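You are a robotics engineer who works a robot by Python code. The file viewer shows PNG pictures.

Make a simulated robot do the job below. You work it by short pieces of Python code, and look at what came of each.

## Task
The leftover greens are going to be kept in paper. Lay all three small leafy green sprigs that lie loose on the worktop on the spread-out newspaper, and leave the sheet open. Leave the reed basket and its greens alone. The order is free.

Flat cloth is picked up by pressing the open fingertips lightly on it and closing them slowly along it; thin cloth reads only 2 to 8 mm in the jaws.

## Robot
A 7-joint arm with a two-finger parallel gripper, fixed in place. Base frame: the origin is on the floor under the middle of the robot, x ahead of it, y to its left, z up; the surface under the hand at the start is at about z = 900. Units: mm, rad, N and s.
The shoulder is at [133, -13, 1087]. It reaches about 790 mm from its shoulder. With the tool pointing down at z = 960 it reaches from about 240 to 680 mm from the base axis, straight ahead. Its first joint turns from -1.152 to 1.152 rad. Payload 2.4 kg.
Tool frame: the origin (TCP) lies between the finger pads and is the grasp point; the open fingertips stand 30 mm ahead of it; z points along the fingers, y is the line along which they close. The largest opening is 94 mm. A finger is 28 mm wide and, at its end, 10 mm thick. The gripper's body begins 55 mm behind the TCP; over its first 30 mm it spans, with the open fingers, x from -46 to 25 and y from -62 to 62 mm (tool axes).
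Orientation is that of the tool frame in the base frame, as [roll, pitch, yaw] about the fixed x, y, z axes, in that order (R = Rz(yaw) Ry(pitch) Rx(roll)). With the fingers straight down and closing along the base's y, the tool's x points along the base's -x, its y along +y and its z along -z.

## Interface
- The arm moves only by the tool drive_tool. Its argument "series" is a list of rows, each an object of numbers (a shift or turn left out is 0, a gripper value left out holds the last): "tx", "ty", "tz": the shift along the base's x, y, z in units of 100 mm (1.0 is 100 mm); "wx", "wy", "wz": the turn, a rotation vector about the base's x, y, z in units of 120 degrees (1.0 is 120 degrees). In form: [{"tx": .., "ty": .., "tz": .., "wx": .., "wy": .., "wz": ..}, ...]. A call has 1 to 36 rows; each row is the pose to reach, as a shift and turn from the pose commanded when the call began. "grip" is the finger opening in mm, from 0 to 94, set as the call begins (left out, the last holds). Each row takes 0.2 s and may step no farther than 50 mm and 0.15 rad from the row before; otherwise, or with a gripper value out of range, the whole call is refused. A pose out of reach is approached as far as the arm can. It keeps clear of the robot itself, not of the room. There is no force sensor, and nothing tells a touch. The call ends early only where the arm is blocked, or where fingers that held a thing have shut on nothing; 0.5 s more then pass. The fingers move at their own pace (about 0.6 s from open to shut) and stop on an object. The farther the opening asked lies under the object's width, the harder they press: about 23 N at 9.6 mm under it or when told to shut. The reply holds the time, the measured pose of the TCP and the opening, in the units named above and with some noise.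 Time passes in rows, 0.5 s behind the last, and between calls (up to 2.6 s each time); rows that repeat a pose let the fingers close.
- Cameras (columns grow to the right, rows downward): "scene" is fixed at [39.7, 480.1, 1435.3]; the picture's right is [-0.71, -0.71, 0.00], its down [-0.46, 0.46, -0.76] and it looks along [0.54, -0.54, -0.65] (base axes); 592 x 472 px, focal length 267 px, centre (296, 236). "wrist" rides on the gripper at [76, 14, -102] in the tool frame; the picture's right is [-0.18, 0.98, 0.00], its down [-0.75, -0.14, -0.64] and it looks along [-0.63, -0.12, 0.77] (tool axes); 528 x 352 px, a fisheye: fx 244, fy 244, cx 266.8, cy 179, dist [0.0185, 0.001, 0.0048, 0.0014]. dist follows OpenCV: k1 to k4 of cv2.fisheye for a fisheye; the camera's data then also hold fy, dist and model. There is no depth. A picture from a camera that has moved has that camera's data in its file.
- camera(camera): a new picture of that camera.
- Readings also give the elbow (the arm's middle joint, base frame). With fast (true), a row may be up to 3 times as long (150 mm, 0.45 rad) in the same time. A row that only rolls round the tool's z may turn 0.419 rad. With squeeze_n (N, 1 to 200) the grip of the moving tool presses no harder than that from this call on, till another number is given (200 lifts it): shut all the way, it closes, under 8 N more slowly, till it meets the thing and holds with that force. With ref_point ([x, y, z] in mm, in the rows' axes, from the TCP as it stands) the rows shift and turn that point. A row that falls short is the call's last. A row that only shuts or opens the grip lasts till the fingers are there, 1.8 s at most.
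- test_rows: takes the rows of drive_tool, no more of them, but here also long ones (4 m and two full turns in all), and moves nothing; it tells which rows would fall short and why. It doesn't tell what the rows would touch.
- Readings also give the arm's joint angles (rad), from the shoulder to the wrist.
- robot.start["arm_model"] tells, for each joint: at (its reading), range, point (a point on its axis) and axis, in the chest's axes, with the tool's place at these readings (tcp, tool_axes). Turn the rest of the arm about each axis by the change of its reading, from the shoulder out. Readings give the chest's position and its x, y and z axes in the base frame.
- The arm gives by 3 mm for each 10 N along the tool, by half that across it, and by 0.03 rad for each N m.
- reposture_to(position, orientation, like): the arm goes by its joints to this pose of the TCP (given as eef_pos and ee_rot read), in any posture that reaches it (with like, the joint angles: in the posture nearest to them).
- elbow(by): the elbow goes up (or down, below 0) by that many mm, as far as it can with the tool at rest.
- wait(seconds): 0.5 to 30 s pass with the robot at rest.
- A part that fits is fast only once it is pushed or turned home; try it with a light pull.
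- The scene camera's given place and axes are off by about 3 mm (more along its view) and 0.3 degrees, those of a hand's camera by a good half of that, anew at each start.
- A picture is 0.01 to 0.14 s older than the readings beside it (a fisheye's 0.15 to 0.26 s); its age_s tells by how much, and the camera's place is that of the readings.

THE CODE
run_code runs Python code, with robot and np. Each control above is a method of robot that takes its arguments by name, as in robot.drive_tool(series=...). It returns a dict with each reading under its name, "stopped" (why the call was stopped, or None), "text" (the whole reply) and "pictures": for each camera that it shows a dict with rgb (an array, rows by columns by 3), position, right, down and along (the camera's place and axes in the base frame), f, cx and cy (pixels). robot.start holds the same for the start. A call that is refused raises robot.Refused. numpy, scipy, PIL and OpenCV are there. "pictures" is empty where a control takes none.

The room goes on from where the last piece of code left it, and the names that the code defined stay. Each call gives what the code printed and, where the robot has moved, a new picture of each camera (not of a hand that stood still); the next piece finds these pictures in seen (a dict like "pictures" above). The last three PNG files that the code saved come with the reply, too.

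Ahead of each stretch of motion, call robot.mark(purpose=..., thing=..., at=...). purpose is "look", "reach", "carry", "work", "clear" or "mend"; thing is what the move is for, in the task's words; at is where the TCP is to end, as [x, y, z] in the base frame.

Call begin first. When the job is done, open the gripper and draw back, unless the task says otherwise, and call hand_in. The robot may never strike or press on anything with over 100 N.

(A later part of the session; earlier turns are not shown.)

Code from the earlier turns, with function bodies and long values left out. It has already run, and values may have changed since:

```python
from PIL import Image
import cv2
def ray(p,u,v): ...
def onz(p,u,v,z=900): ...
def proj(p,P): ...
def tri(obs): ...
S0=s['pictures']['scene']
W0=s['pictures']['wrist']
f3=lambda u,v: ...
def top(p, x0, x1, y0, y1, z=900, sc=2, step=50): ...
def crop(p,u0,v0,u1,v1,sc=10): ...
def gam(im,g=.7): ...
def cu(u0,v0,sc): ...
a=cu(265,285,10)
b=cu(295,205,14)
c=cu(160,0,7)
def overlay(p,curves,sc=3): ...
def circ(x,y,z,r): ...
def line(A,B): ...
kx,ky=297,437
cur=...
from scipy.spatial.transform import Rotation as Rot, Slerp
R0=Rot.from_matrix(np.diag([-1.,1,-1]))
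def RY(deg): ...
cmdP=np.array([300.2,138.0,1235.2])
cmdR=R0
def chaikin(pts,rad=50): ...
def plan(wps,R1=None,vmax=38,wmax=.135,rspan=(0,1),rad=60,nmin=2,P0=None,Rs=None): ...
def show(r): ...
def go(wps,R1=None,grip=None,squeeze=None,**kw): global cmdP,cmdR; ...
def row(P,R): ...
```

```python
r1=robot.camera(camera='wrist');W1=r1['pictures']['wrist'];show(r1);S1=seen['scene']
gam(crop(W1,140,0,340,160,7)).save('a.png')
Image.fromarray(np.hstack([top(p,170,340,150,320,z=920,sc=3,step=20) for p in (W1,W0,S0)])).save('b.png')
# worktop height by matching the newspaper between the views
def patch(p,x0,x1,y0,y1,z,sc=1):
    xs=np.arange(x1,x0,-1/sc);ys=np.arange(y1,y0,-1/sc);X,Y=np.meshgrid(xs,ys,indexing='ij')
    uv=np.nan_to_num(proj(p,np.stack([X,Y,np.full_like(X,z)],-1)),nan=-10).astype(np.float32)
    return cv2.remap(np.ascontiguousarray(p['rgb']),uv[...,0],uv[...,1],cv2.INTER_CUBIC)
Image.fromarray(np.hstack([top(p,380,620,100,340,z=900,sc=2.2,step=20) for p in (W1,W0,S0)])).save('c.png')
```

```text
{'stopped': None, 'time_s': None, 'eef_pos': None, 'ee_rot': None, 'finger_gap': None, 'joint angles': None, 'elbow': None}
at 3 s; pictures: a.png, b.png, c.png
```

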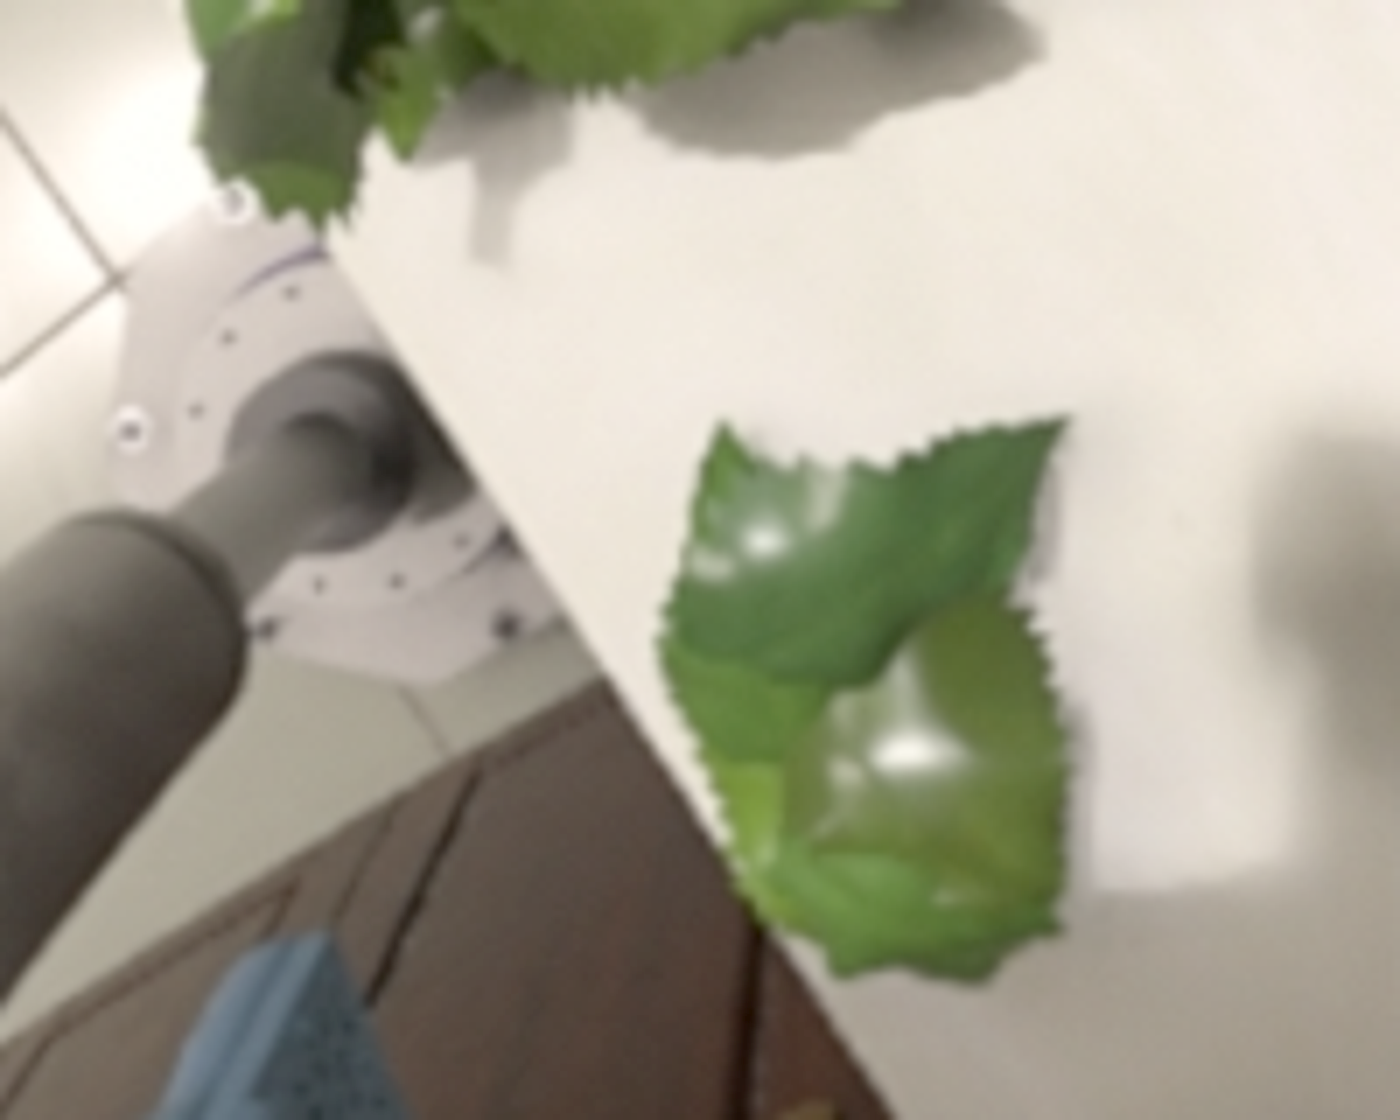

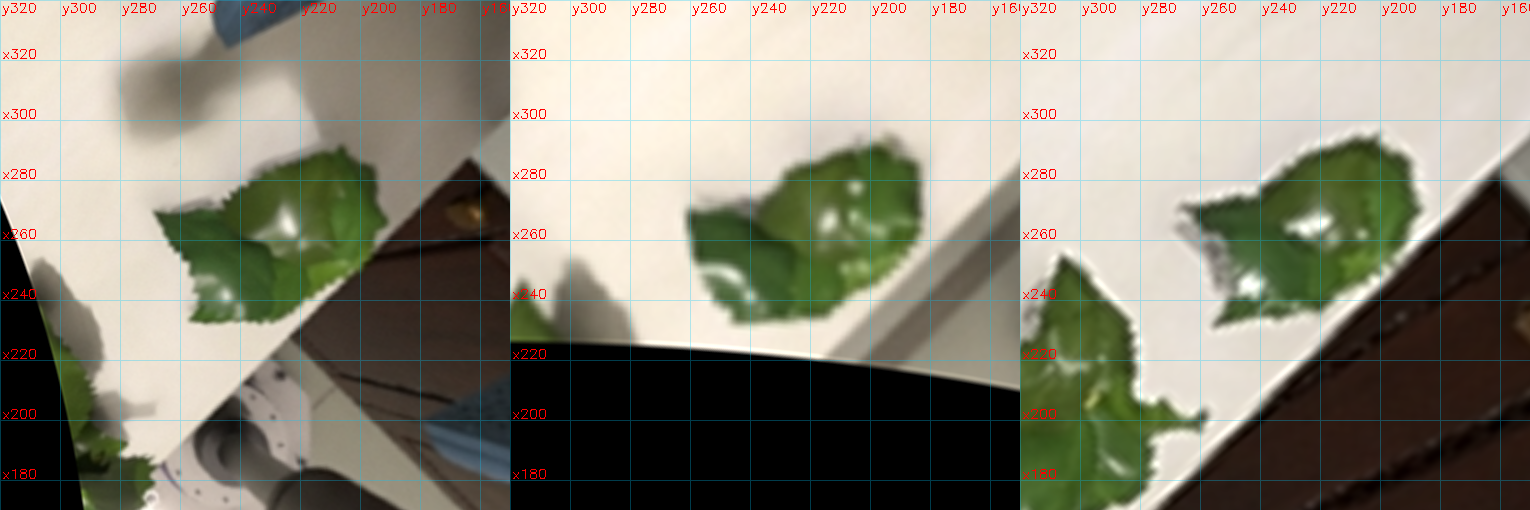

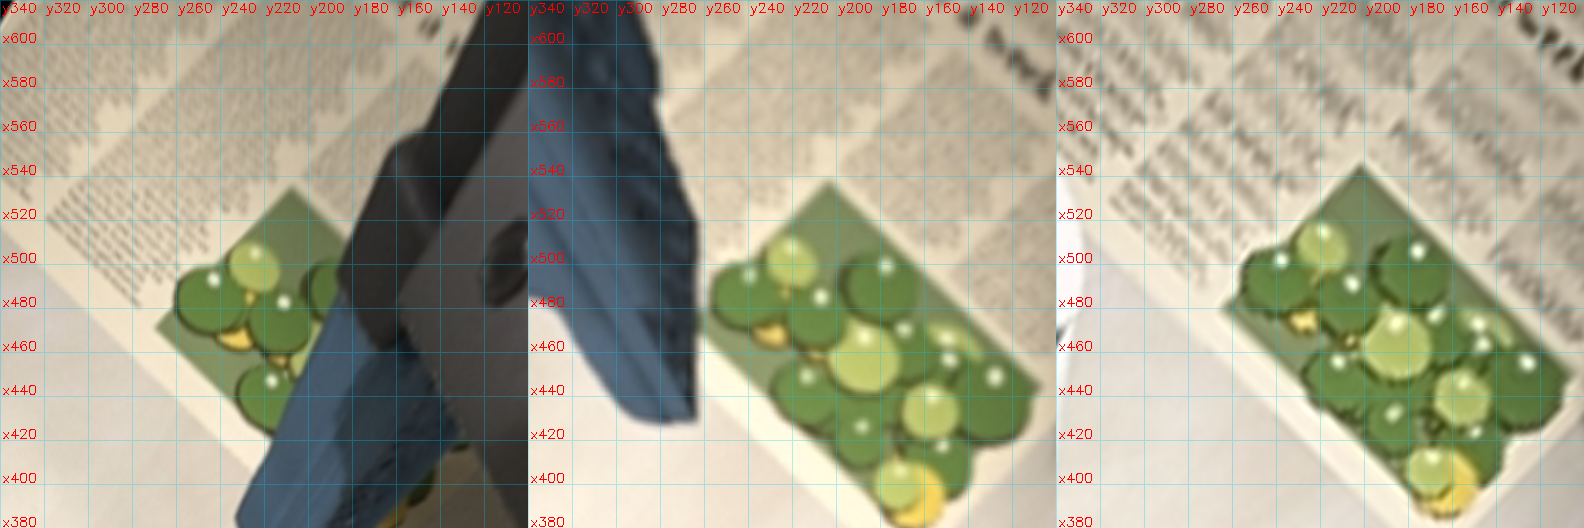

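```python
r=go([[262.5,226.5,934.5]],grip=76,vmax=30)
r=robot.drive_tool(series=[{}],grip=0,squeeze_n=9);show(r)
```

```text
4 rows
{'stopped': None, 'time_s': 4.1, 'eef_pos': [262.1, 226.8, 935.0], 'ee_rot': [-3.141, 0.0, 2.056], 'finger_gap': 75.9, 'joint angles': [-0.279, -0.681, 0.367, 2.48, -0.007, 0.297, 2.051], 'elbow': [204.9, 144.3, 1381.1]}
{'stopped': None, 'time_s': 6.4, 'eef_pos': [262.1, 226.8, 935.0], 'ee_rot': [-3.14, 0.001, 2.057], 'finger_gap': 49.4, 'joint angles': [-0.279, -0.681, 0.367, 2.48, -0.007, 0.297, 2.051], 'elbow': [204.9, 144.3, 1381.1]}
at 6 s; pictures: scene, wrist
```

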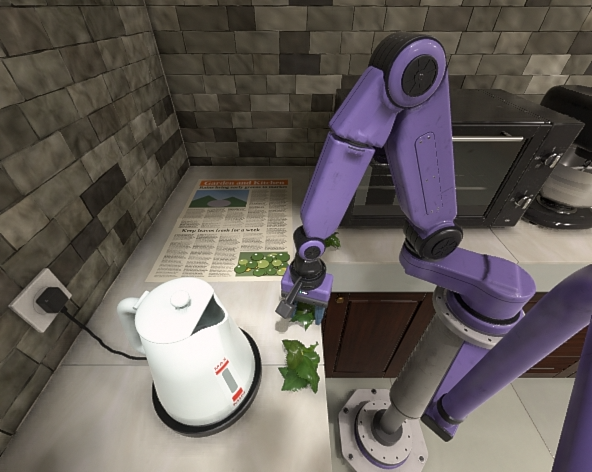

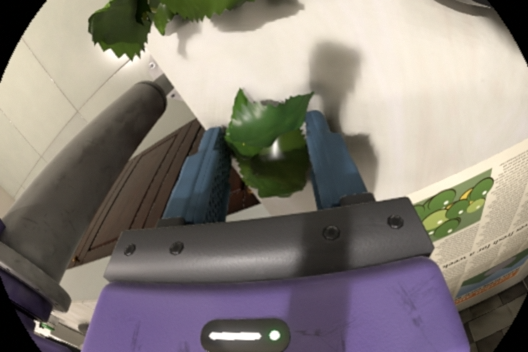

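```python
W2=seen['wrist']
gam(crop(W2,70,0,350,220,5)).save('a.png')
Image.fromarray(np.hstack([top(p,110,280,230,400,z=925,sc=3,step=20) for p in (W2,W1,S0)])).save('b.png')
d=cu(140,0,7)
print(tri([(S0,*a(255,378)),(W0,*c(1246,190)),(W1,*d(1073,415))]))
print(tri([(S0,*a(426,466)),(W1,*d(722,418))]))
print(tri([(S0,*a(525,575)),(W1,*d(320,222))]))
```

```text
(array([271.8, 265.1, 913.8]), [2.3, 2.1, 3.1])
(array([232.5, 255.5, 917.7]), [1.5, 1.5])
(array([191.9, 272.6, 949.2]), [1.7, 1.7])
at 6 s; pictures: a.png, b.png
```

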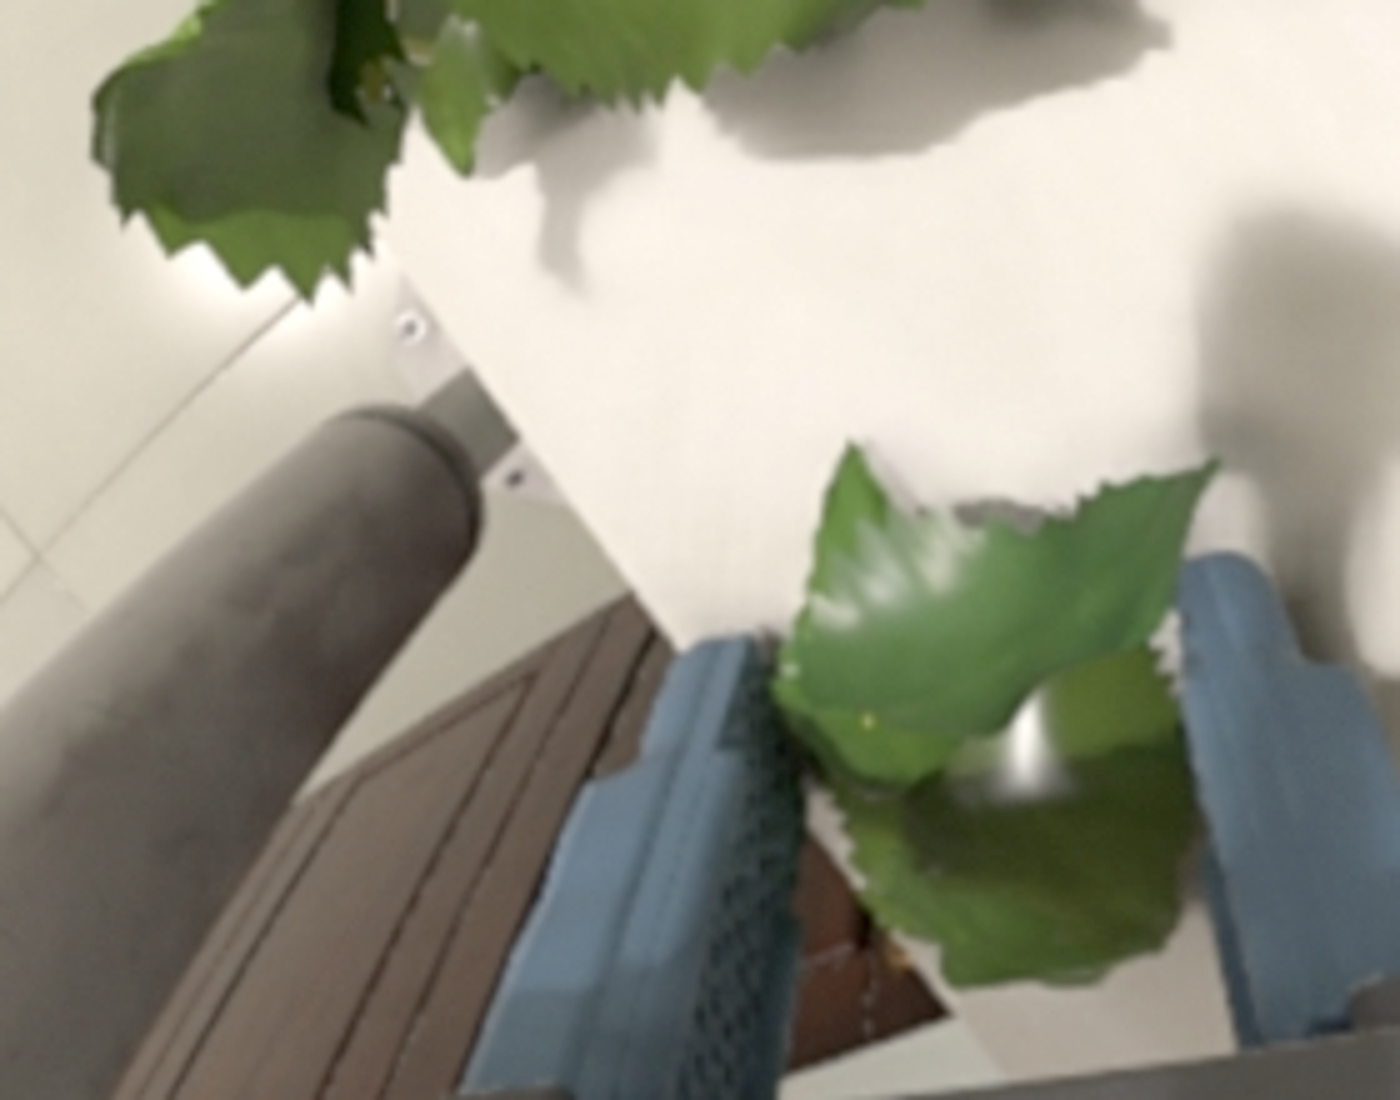

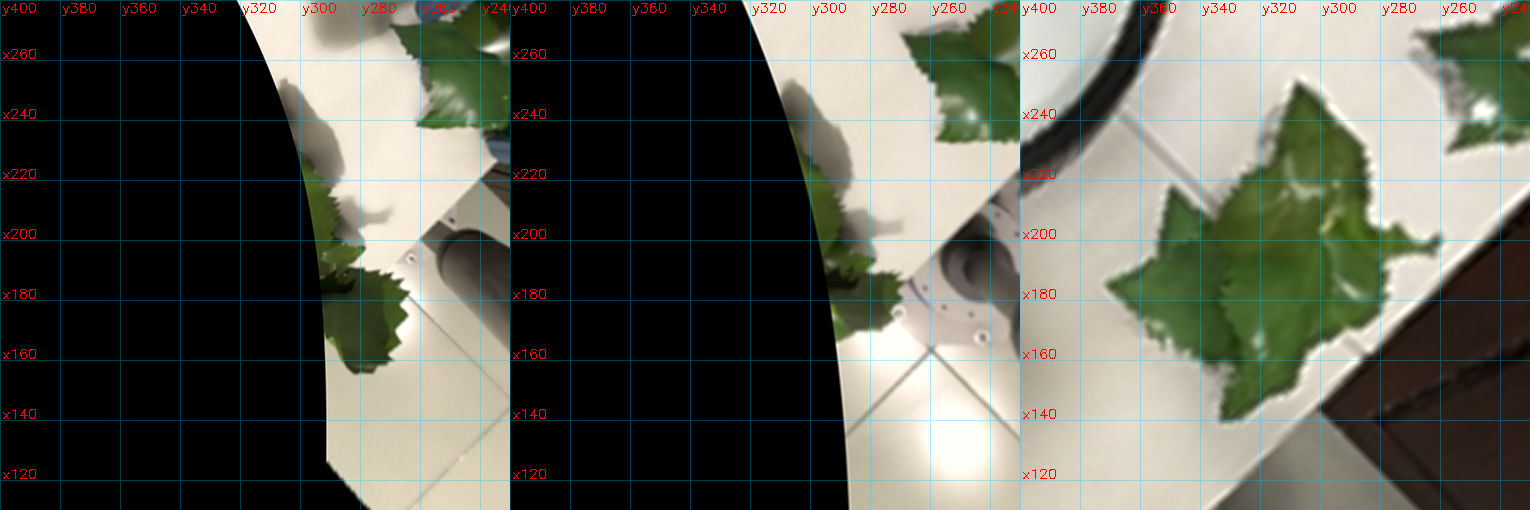

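```python
robot.mark(purpose='carry',thing='small leafy green sprig (middle) onto the newspaper',at=[615,155,935.5])
r=go([[266,226,1015],[615,155,1015],[615,155,935.5]],rad=60,vmax=38)
```

```text
16 rows
{'stopped': None, 'time_s': 10.1, 'eef_pos': [615.2, 153.9, 934.9], 'ee_rot': [3.141, 0.003, 2.057], 'finger_gap': 49.3, 'joint angles': [-0.073, -0.218, 1.011, 1.115, -0.003, 1.016, 1.377], 'elbow': [383.5, 85.1, 1251.9]}
at 10 s; pictures: scene, wrist
```

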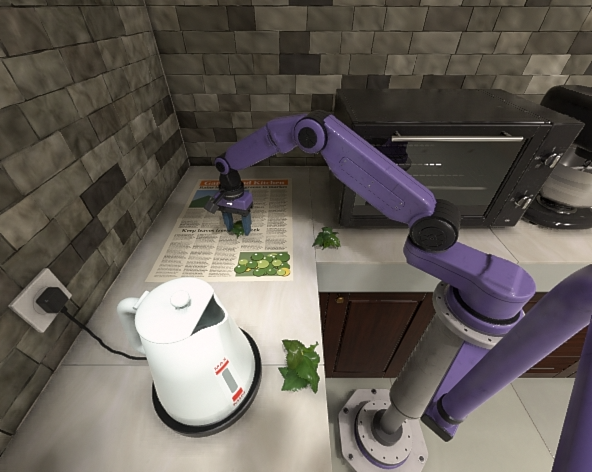

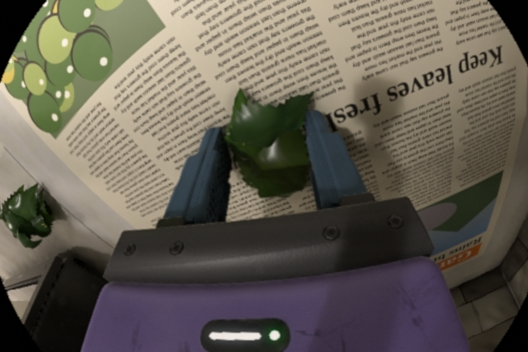

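```python
W3=seen['wrist']
sp,e=tri([(S0,*f3(680,962)),(W0,*f3(1515,88))]);print('spout',sp,e)
def box(x0,x1,y0,y1,z0,z1,n=7):
    g=np.meshgrid(np.linspace(x0,x1,n),np.linspace(y0,y1,n),np.linspace(z0,z1,4));return np.stack([q.ravel() for q in g],-1)
HAND=np.vstack([box(-14,14,-57,57,0,30),box(-14,14,-64,64,-55,5),box(-46,25,-62,62,-85,-55),box(-46,30,-60,60,-120,-85),box(60,118,-8,40,-145,-88)]+[circ(0,0,z,46) for z in(-130,-160,-200,-240)])
def clear(P,R):
    Q=R.apply(HAND)+P
    rad=np.interp(Q[:,2],[900,922,935,1125,1150],[96,96,85,54,20]);dk=np.hypot(Q[:,0]-301,Q[:,1]-443)-rad
    dk=np.hypot(np.maximum(dk,0),np.maximum(Q[:,2]-1150,0))
    dsp=np.linalg.norm(Q-sp,axis=1)-8
    f=((Q[:,0]-400)-(Q[:,1]+78))/2**.5;g=-((Q[:,0]-400)+(Q[:,1]+78))/2**.5
    do=np.sqrt(np.maximum(-f,0)**2+np.maximum(-g,0)**2+np.maximum(Q[:,2]-1240,0)**2)
    return round(min(dk.min(),dsp.min())),round(do.min())
def check(rows):
    print([clear(cmdP+100*np.array([q['tx'],q['ty'],q['tz']]),Rot.from_rotvec(np.radians(120)*np.array([q['wx'],q['wy'],q['wz']]))*cmdR) for q in rows])
rows,_,_=plan([[615,155,1035],[250,235,1045],[190,317,1025]],RY(-41),rspan=(.15,.8),rad=70);check(rows)
for y in(-50,-41,-30,-20): print(y,clear(np.array([190,317,935]),RY(y)))
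print(robot.test_rows(series=rows+[row([190,317,935],RY(-41))])['text'])
```

```text
spout [ 242.7  406.8 1120.8] [0.0, 0.0]
[(245, 244), (247, 244), (252, 244), (246, 238), (217, 222), (185, 208), (157, 199), (129, 197), (101, 200), (80, 210), (70, 225), (68, 244), (63, 269), (67, 301), (51, 334), (40, 359), (35, 376), (33, 384)]
-50 (13, 393)
-41 (15, 384)
-30 (13, 377)
-20 (14, 372)
every row is in reach
at 10 s; pictures: scene, wrist
```

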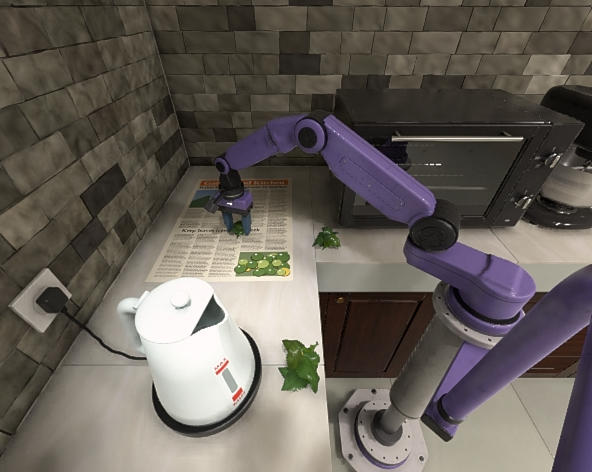

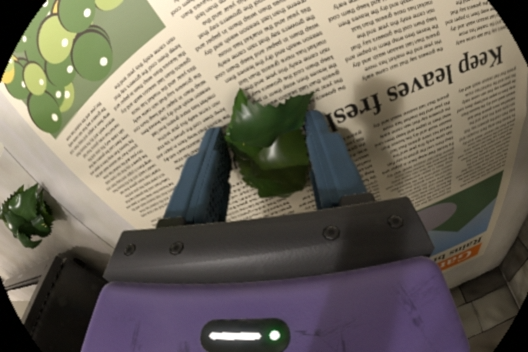

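```python
robot.mark(purpose='clear',thing='small leafy green sprig (middle) on the newspaper',at=[615,155,935.5])
r=robot.drive_tool(series=[{}],grip=94);show(r)
robot.mark(purpose='reach',thing='small leafy green sprig (by the kettle)',at=[190,317,936])
r=go([[615,155,1035],[250,235,1045],[190,317,1025]],RY(-41),rspan=(.15,.8),rad=70)
```

```text
{'stopped': None, 'time_s': 11.0, 'eef_pos': [615.3, 154.0, 934.8], 'ee_rot': [3.141, 0.003, 2.057], 'finger_gap': 93.9, 'joint angles': [-0.073, -0.218, 1.011, 1.114, -0.003, 1.016, 1.377], 'elbow': [381.7, 83.5, 1249.9]}
18 rows
{'stopped': None, 'time_s': 15.0, 'eef_pos': [188.9, 318.5, 1026.2], 'ee_rot': [3.141, 0.003, 2.426], 'finger_gap': 93.9, 'joint angles': [-0.517, -0.78, 0.124, 2.283, -0.005, 0.735, 2.018], 'elbow': [133.6, 125.6, 1408.5]}
at 15 s; pictures: scene, wrist
```

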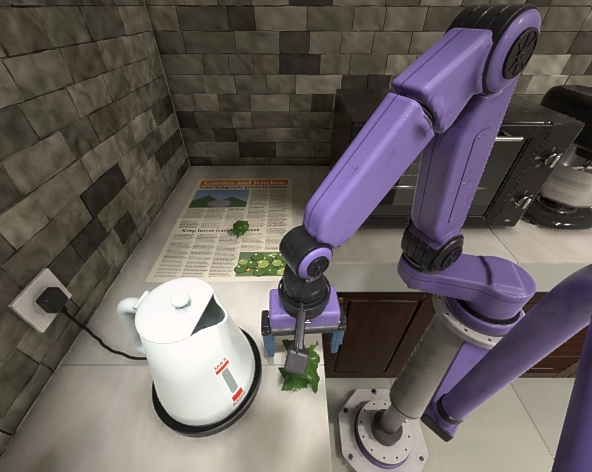

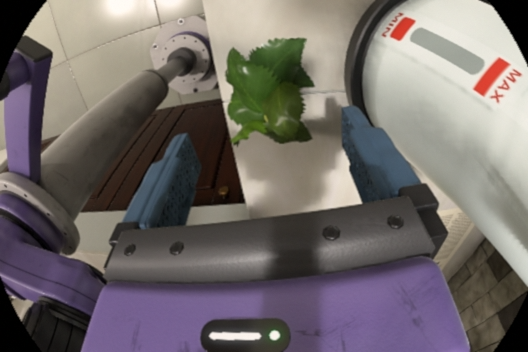

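```python
W4=robot.camera(camera='wrist')['pictures']['wrist'];S4=seen['scene']
gam(crop(W4,200,15,380,175,7)).save('a.png')
def foot(im,x1,y1,sc,P,R,gap):
    for sg in(1,-1):
        Q=R.apply(np.array([[-14,sg*gap/2,0],[14,sg*gap/2,0],[14,sg*(gap/2+10),0],[-14,sg*(gap/2+10),0]]))+P
        cv2.polylines(im,[np.stack([(y1-Q[:,1])*sc,(x1-Q[:,0])*sc],-1).round().astype(np.int32)],True,(255,0,255),1,cv2.LINE_AA)
    cv2.circle(im,(int((y1-P[1])*sc),int((x1-P[0])*sc)),3,(255,0,255),-1)
    return im
Image.fromarray(np.vstack([np.hstack([foot(top(p,110,280,230,400,z=z,sc=3,step=20),280,400,3,np.array([190,317,935]),RY(-41),94) for z in (910,925,940)]) for p in (W4,S0)])).save('b.png')
crop(S4,200,220,380,420,6).save('c.png')
```

```text
at 15 s; pictures: a.png, b.png, c.png
```

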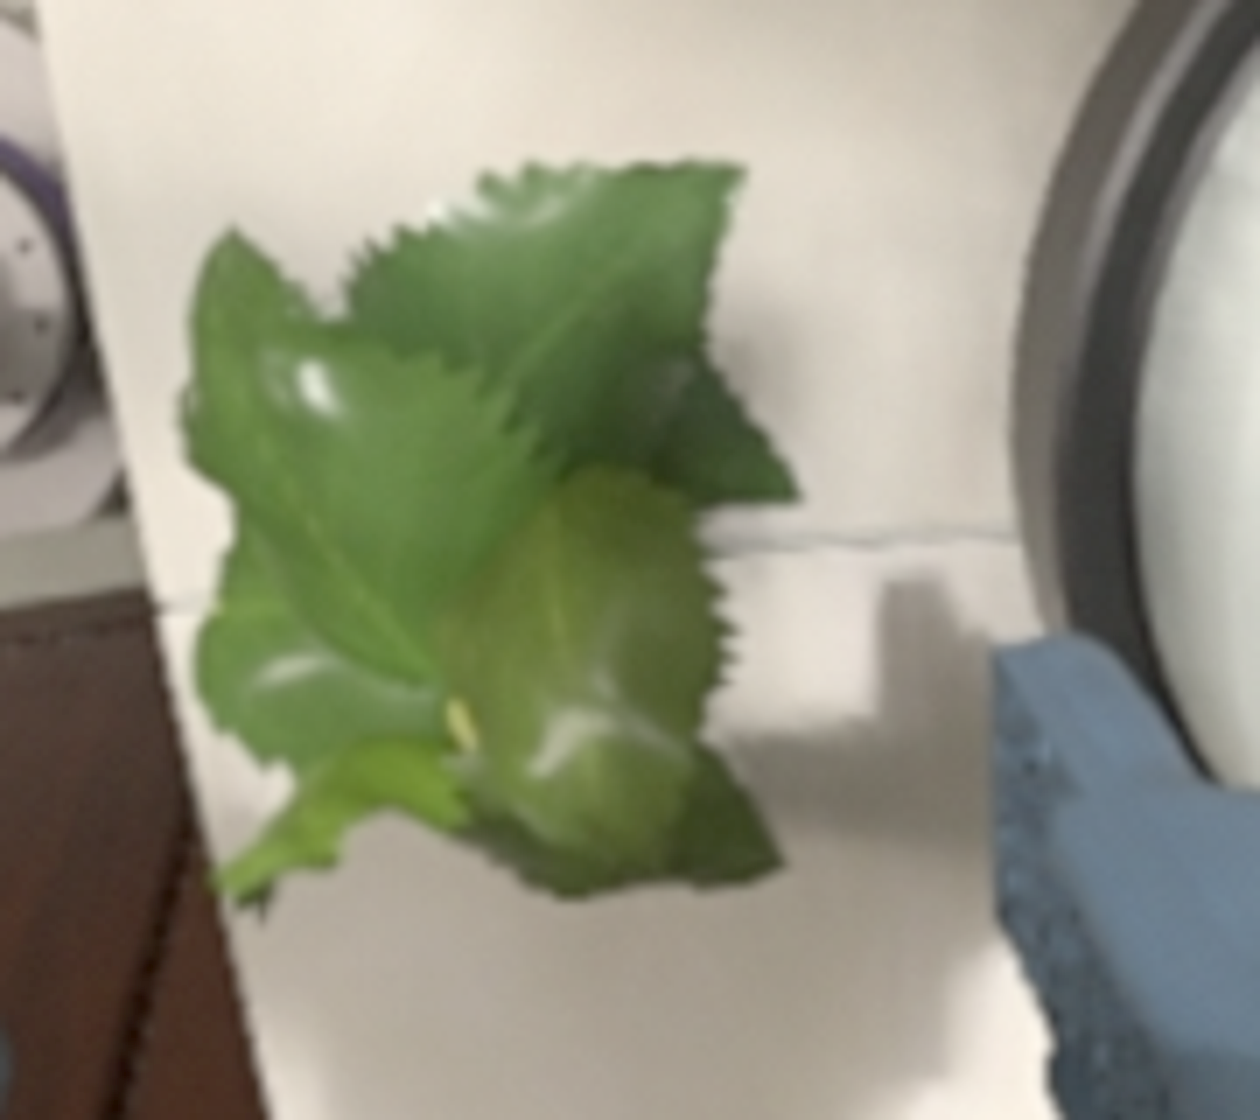

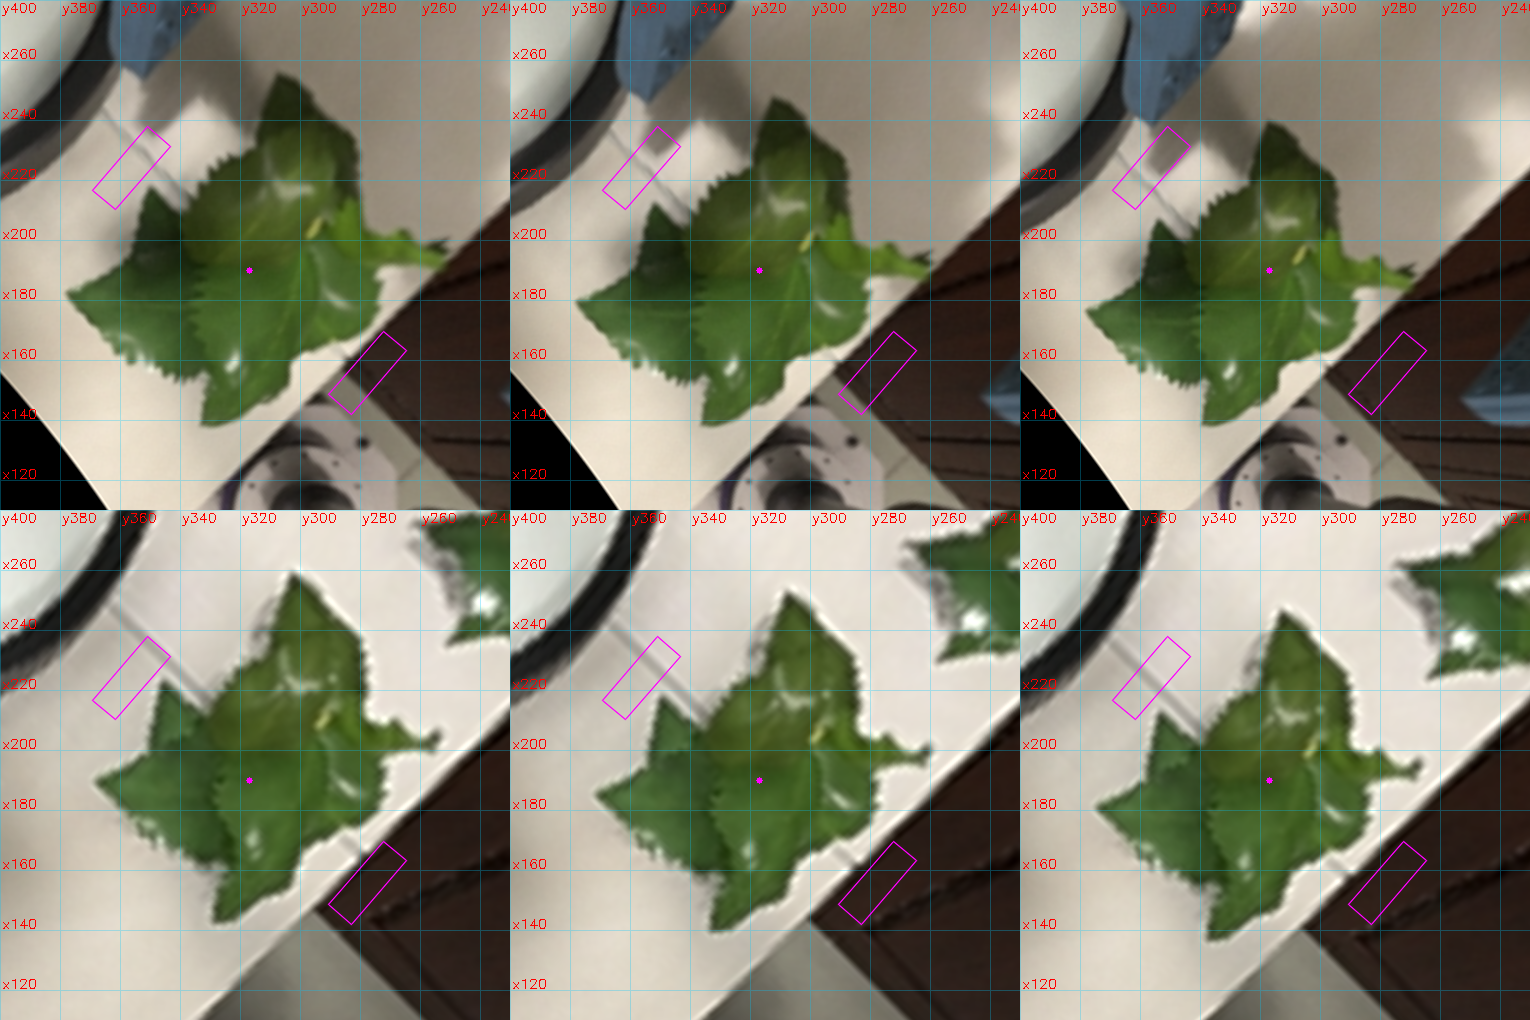

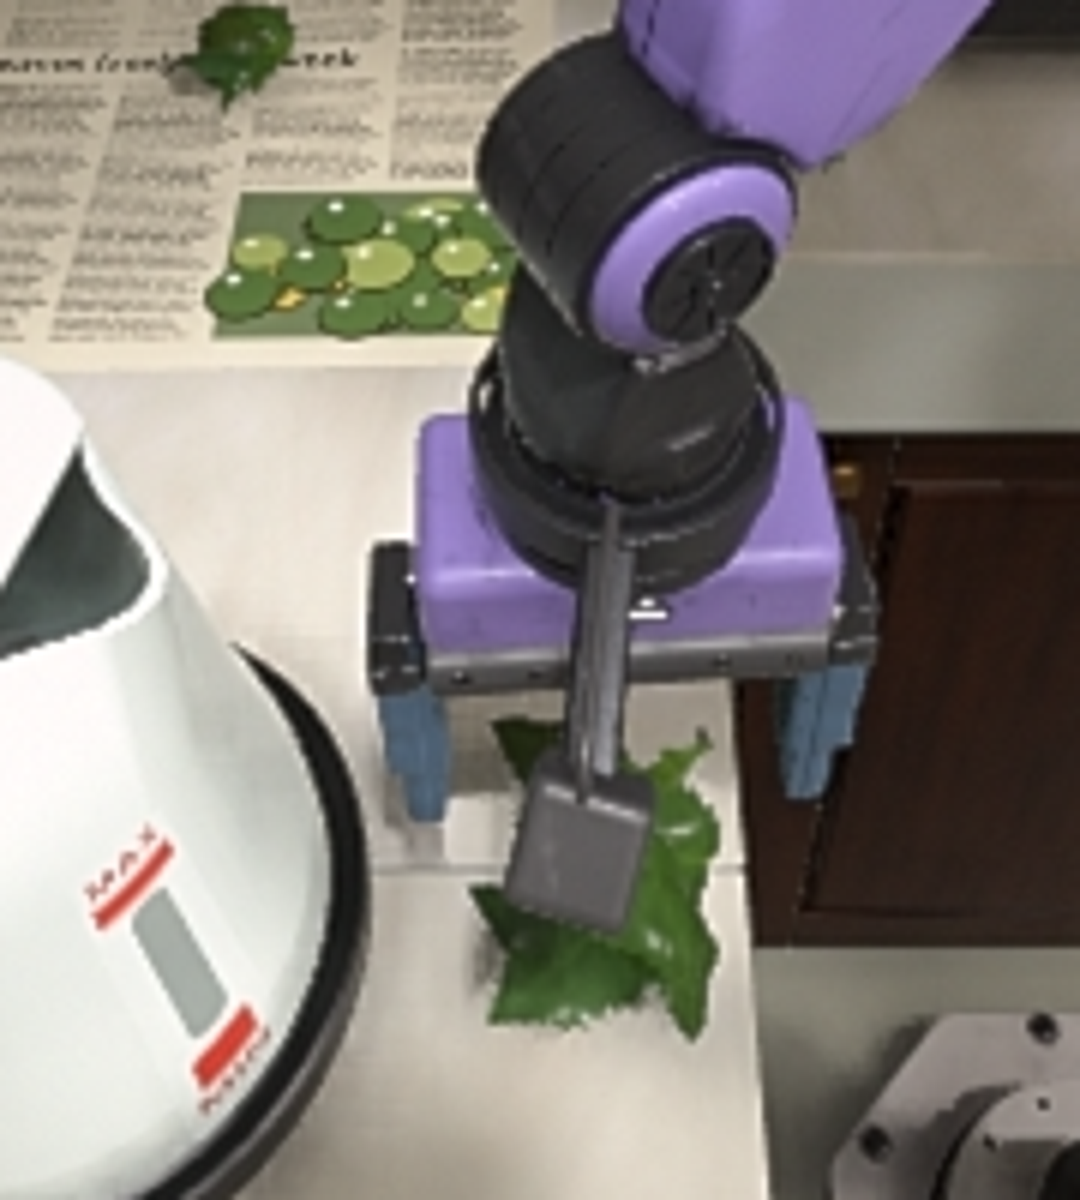

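```python
r=go([[191,317,935]],vmax=28)
if not r['stopped']:
    r=robot.drive_tool(series=[{}],grip=0,squeeze_n=9);show(r)
```

```text
4 rows
{'stopped': None, 'time_s': 16.3, 'eef_pos': [191.5, 316.2, 935.3], 'ee_rot': [3.141, 0.003, 2.426], 'finger_gap': 93.9, 'joint angles': [-0.454, -0.852, 0.429, 2.34, -0.009, 0.372, 2.028], 'elbow': [158.6, 199.8, 1374.5]}
{'stopped': None, 'time_s': 17.6, 'eef_pos': [191.5, 316.1, 935.0], 'ee_rot': [3.141, 0.003, 2.426], 'finger_gap': 80.7, 'joint angles': [-0.454, -0.852, 0.431, 2.34, -0.009, 0.37, 2.028], 'elbow': [158.6, 199.8, 1374.5]}
at 18 s; pictures: scene, wrist
```

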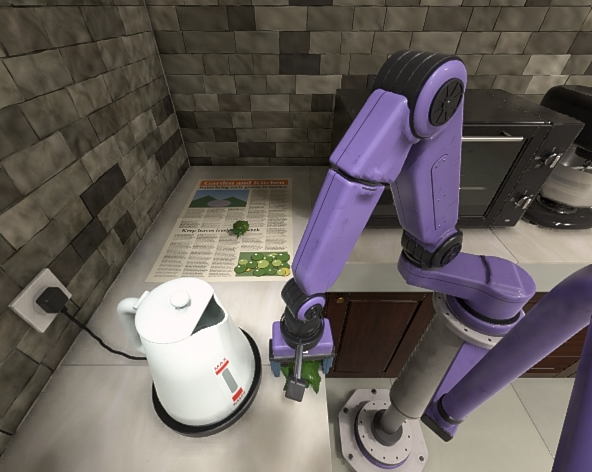

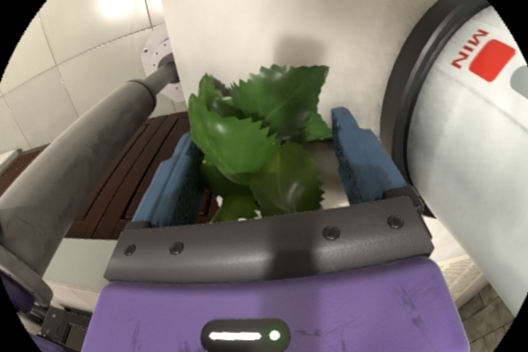

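```python
W5=robot.camera(camera='wrist')['pictures']['wrist']
gam(crop(W5,130,40,410,240,6)).save('a.png')
Image.fromarray(top(seen['scene'],330,800,-100,450,z=912,sc=2)).save('b.png')
rows,_,_=plan([[191,315,985],[290,235,1010],[565,255,1010],[565,255,935.5]],rad=50,vmax=32);check(rows)
```

```text
[(14, 384), (17, 383), (25, 379), (27, 359), (35, 331), (49, 303), (49, 277), (50, 258), (40, 248), (36, 244), (42, 244), (57, 248), (77, 256), (99, 267), (120, 281), (139, 296), (142, 301), (139, 301), (136, 301), (135, 301)]
at 18 s; pictures: a.png, b.png
```

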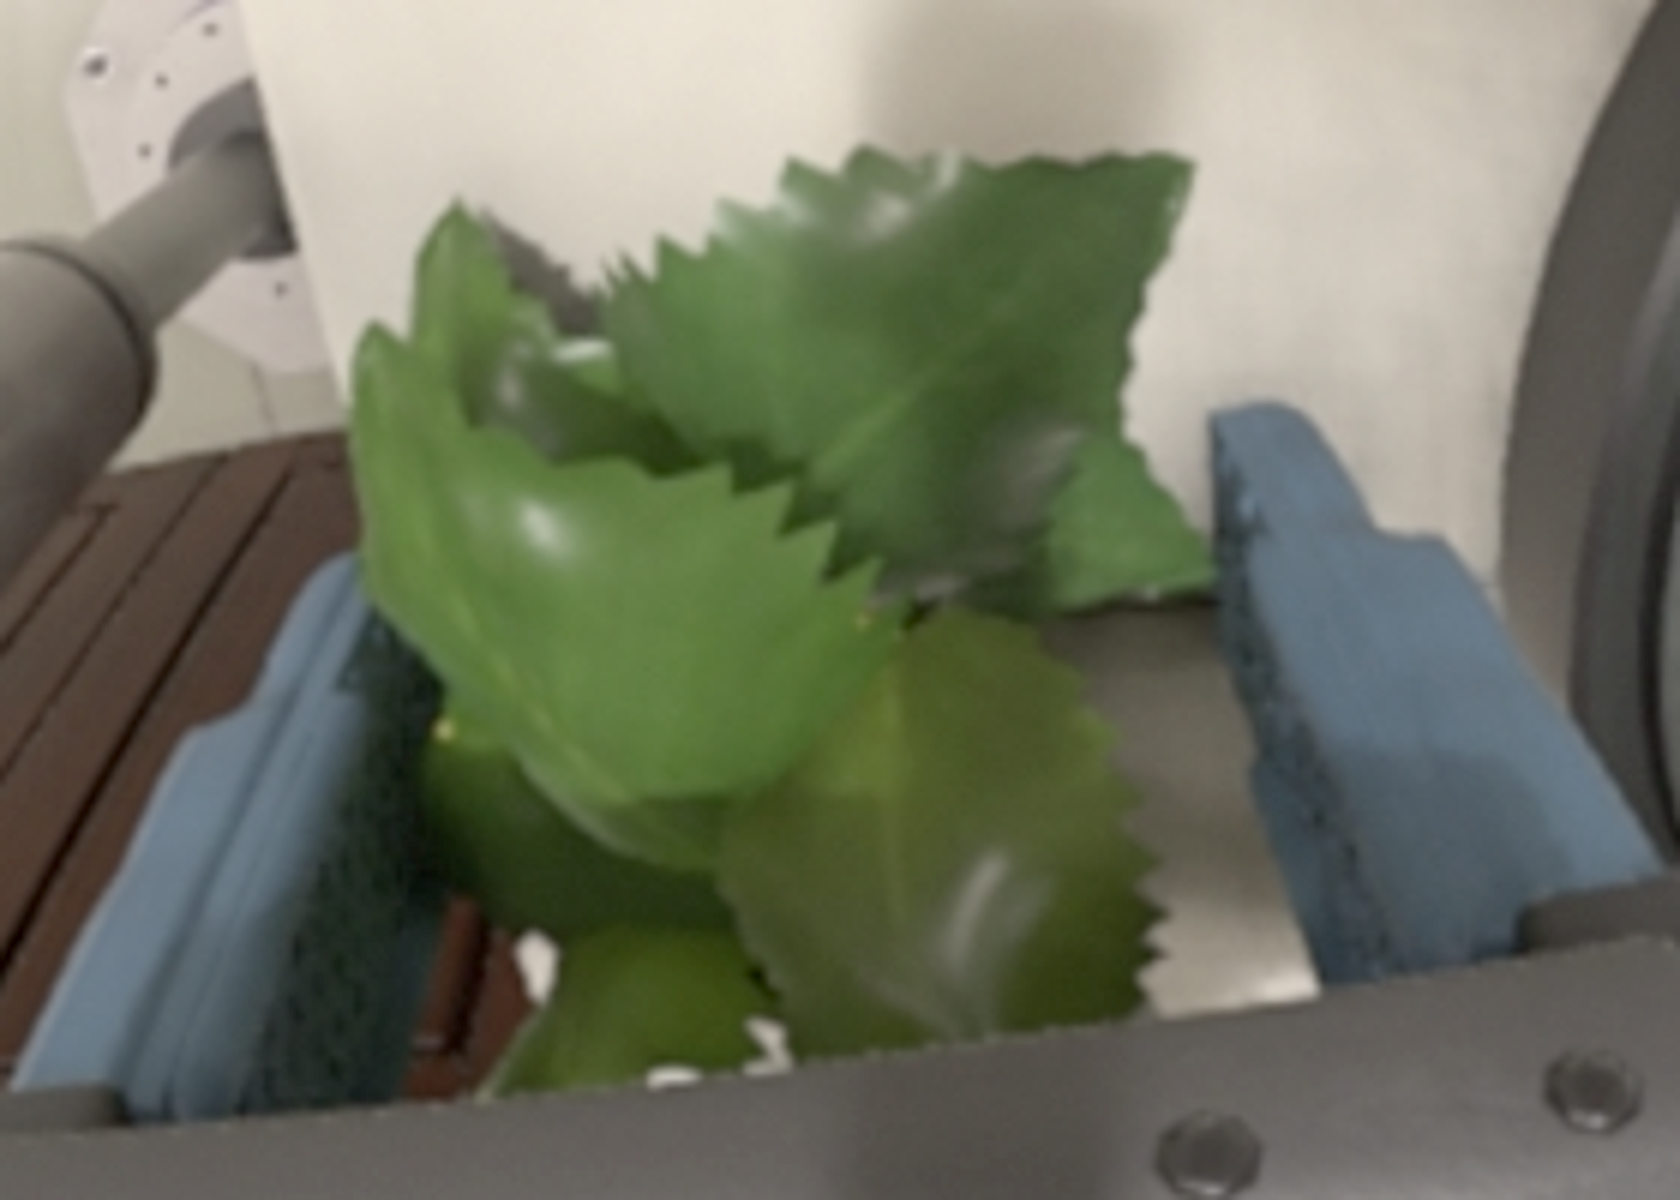

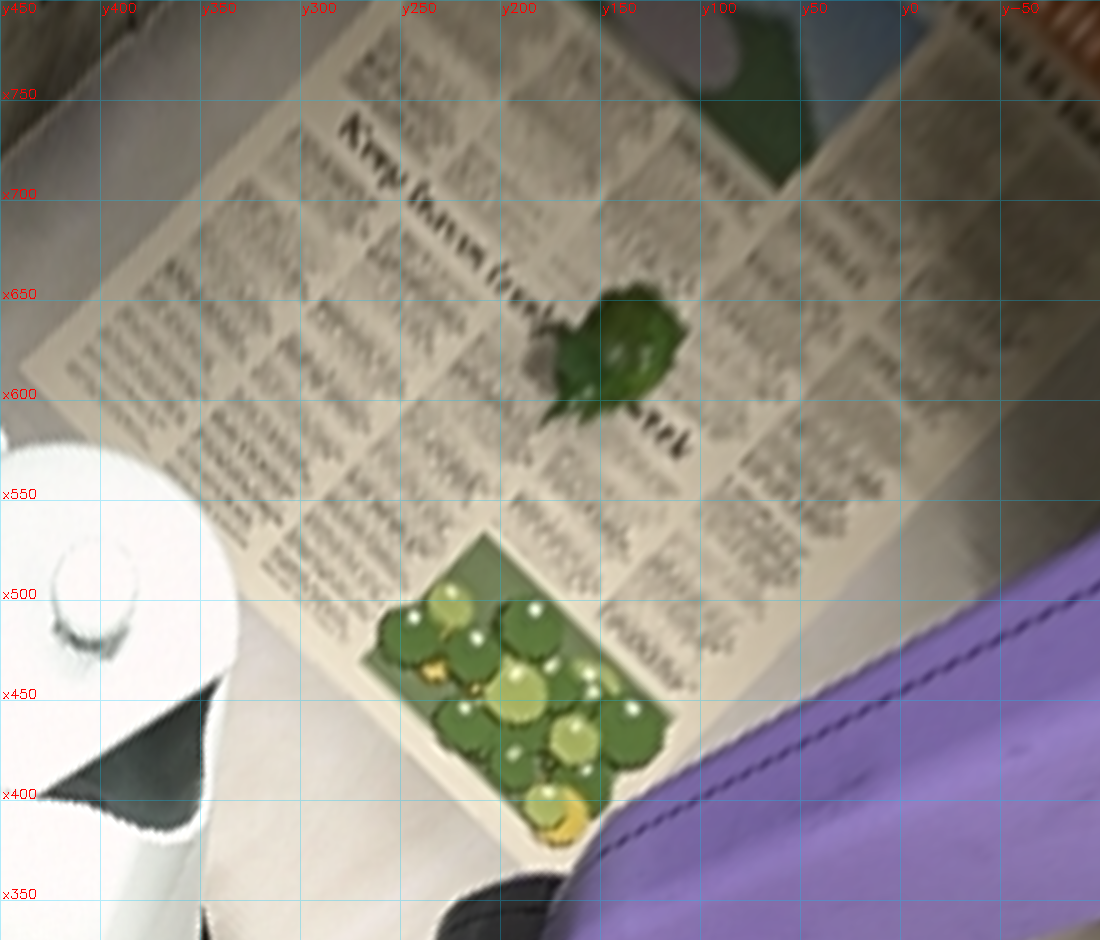

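```python
robot.mark(purpose='carry',thing='small leafy green sprig (by the kettle) onto the newspaper',at=[585,258,936])
r=go([[191,316,980],[290,235,995],[585,258,995],[585,258,958]],rad=50,vmax=32)
```

```text
19 rows
{'stopped': None, 'time_s': 21.9, 'eef_pos': [585.7, 258.2, 958.0], 'ee_rot': [3.141, 0.003, 2.426], 'finger_gap': 80.7, 'joint angles': [-0.187, -0.29, 0.998, 1.049, -0.003, 1.093, 1.194], 'elbow': [361.5, 145.8, 1254.0]}
at 22 s; pictures: scene, wrist
```

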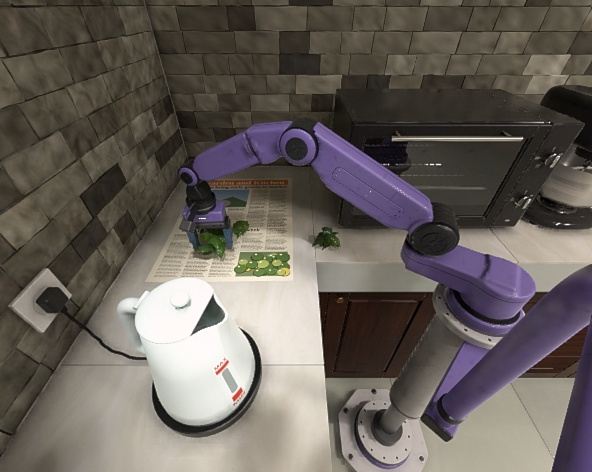

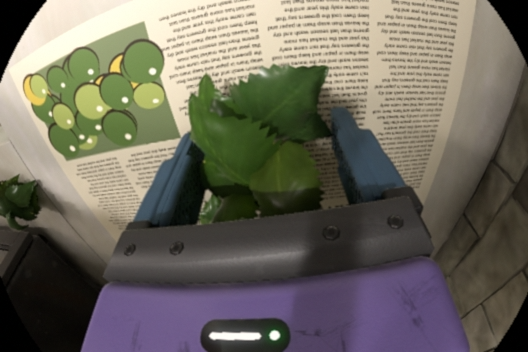

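```python
W6=seen['wrist']
r=go([[585,258,935.7]],vmax=15)
robot.mark(purpose='clear',thing='small leafy green sprig (by the kettle) on the newspaper',at=[585,258,935.7])
r=robot.drive_tool(series=[{}],grip=94);show(r)
def gmask(p):
    q=p['rgb'].astype(float);return ((q[...,1]>1.12*q[...,0])&(q[...,1]>1.15*q[...,2])).astype(np.uint8)
g=np.stack(np.meshgrid(np.arange(330,450,2.),np.arange(-50,70,2.),np.arange(901,965,2.),indexing='ij'),-1).reshape(-1,3)
ok=np.ones(len(g),bool)
for p in(S0,W0,W3):
    m=cv2.dilate(cv2.morphologyEx(gmask(p),cv2.MORPH_CLOSE,np.ones((5,5))),np.ones((3,3)))
    uv=proj(p,g).round().astype(int);uv[:,0]=uv[:,0].clip(0,m.shape[1]-1);uv[:,1]=uv[:,1].clip(0,m.shape[0]-1)
    ok&=m[uv[:,1],uv[:,0]]>0
H=g[ok];print(H.mean(0),H.min(0),H.max(0))
for y in range(-135,1,15):
    ay=RY(y).apply([0,1,0]);w=H@ay
    print(y,round(np.ptp(w)),clear(np.array([388,10,935]),RY(y)))
Image.fromarray(np.hstack([top(p,310,480,-85,85,z=925,sc=3,step=20) for p in (W0,S0,W3)])).save('b.png')
```

```text
2 rows
{'stopped': None, 'time_s': 22.6, 'eef_pos': [585.3, 258.0, 935.2], 'ee_rot': [3.139, 0.003, 2.426], 'finger_gap': 80.7, 'joint angles': [-0.187, -0.29, 1.035, 1.063, -0.003, 1.042, 1.194], 'elbow': [367.0, 146.5, 1245.4]}
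{'stopped': None, 'time_s': 23.4, 'eef_pos': [585.3, 258.1, 935.1], 'ee_rot': [3.139, 0.003, 2.426], 'finger_gap': 94.0, 'joint angles': [-0.187, -0.29, 1.035, 1.063, -0.003, 1.04, 1.194], 'elbow': [367.0, 146.5, 1245.4]}
[382.90629081   8.12494558 925.81203744] [334. -38. 901.] [418.  56. 963.]
-135 85 (291, 12)
-120 82 (285, 25)
-105 85 (265, 36)
-90 84 (254, 43)
-75 80 (252, 43)
-60 76 (246, 37)
-45 81 (252, 25)
-30 85 (269, 12)
-15 91 (289, 20)
0 94 (287, 24)
at 23 s; pictures: scene, wrist, b.png
```

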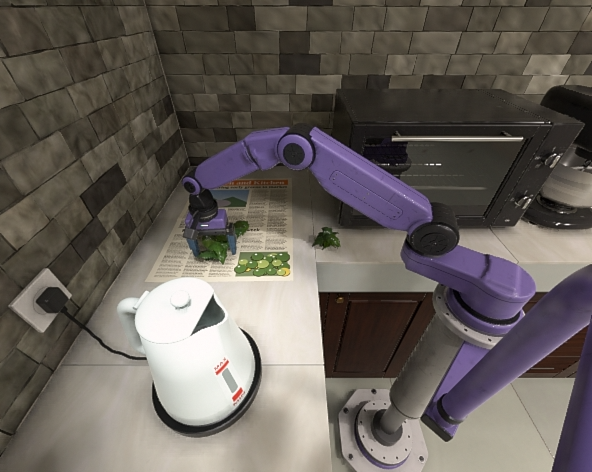

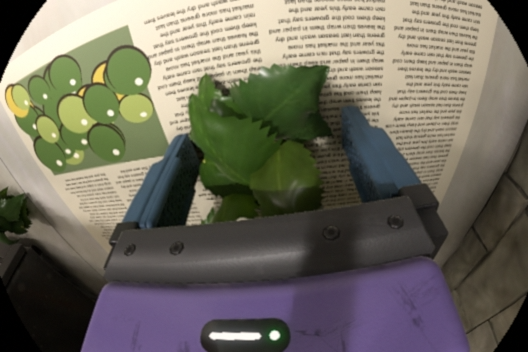

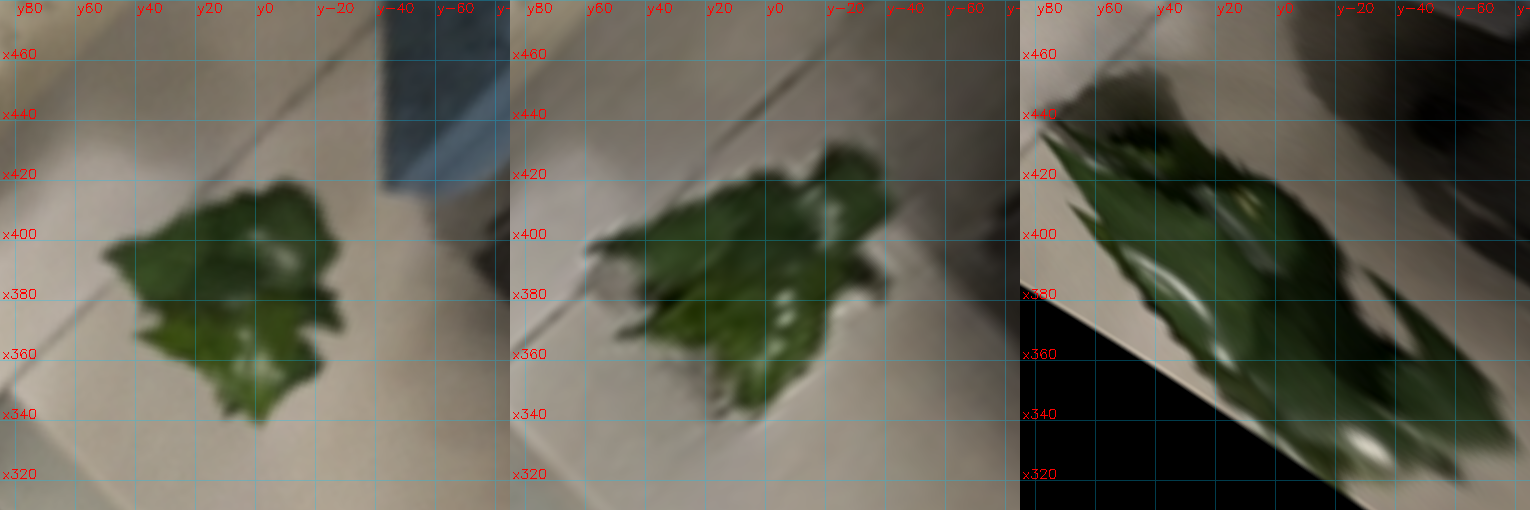

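```python
print('handle',tri([(S0,*f3(1178,413)),(W0,*f3(128,590))]))
wp=[[585,258,1040],[392,25,1045],[382,11,1022]]
rows,_,_=plan(wp,RY(-60),rspan=(.2,.9),rad=52);check(rows)
t=robot.test_rows(series=rows+[row([382,10,935],RY(-60))])['text'];print(t)
if 'every row' in t:
    robot.mark(purpose='reach',thing='small leafy green sprig (by the oven)',at=[382,10,935])
    r=go(wp,RY(-60),rspan=(.2,.9),rad=52)
```

```text
handle (array([ 302.5,  -80. , 1218.2]), [1.0, 1.0])
[(152, 315), (155, 315), (160, 315), (164, 300), (170, 265), (174, 227), (181, 190), (190, 154), (203, 119), (219, 86), (239, 60), (251, 49), (256, 43), (258, 41)]
every row is in reach
14 rows
{'stopped': None, 'time_s': 26.7, 'eef_pos': [381.4, 10.7, 1021.2], 'ee_rot': [3.14, -0.002, 2.097], 'finger_gap': 94.0, 'joint angles': [0.229, -0.389, 0.113, 2.32, 0.003, 0.707, 1.203], 'elbow': [187.7, -22.3, 1404.8]}
at 27 s; pictures: scene, wrist
```

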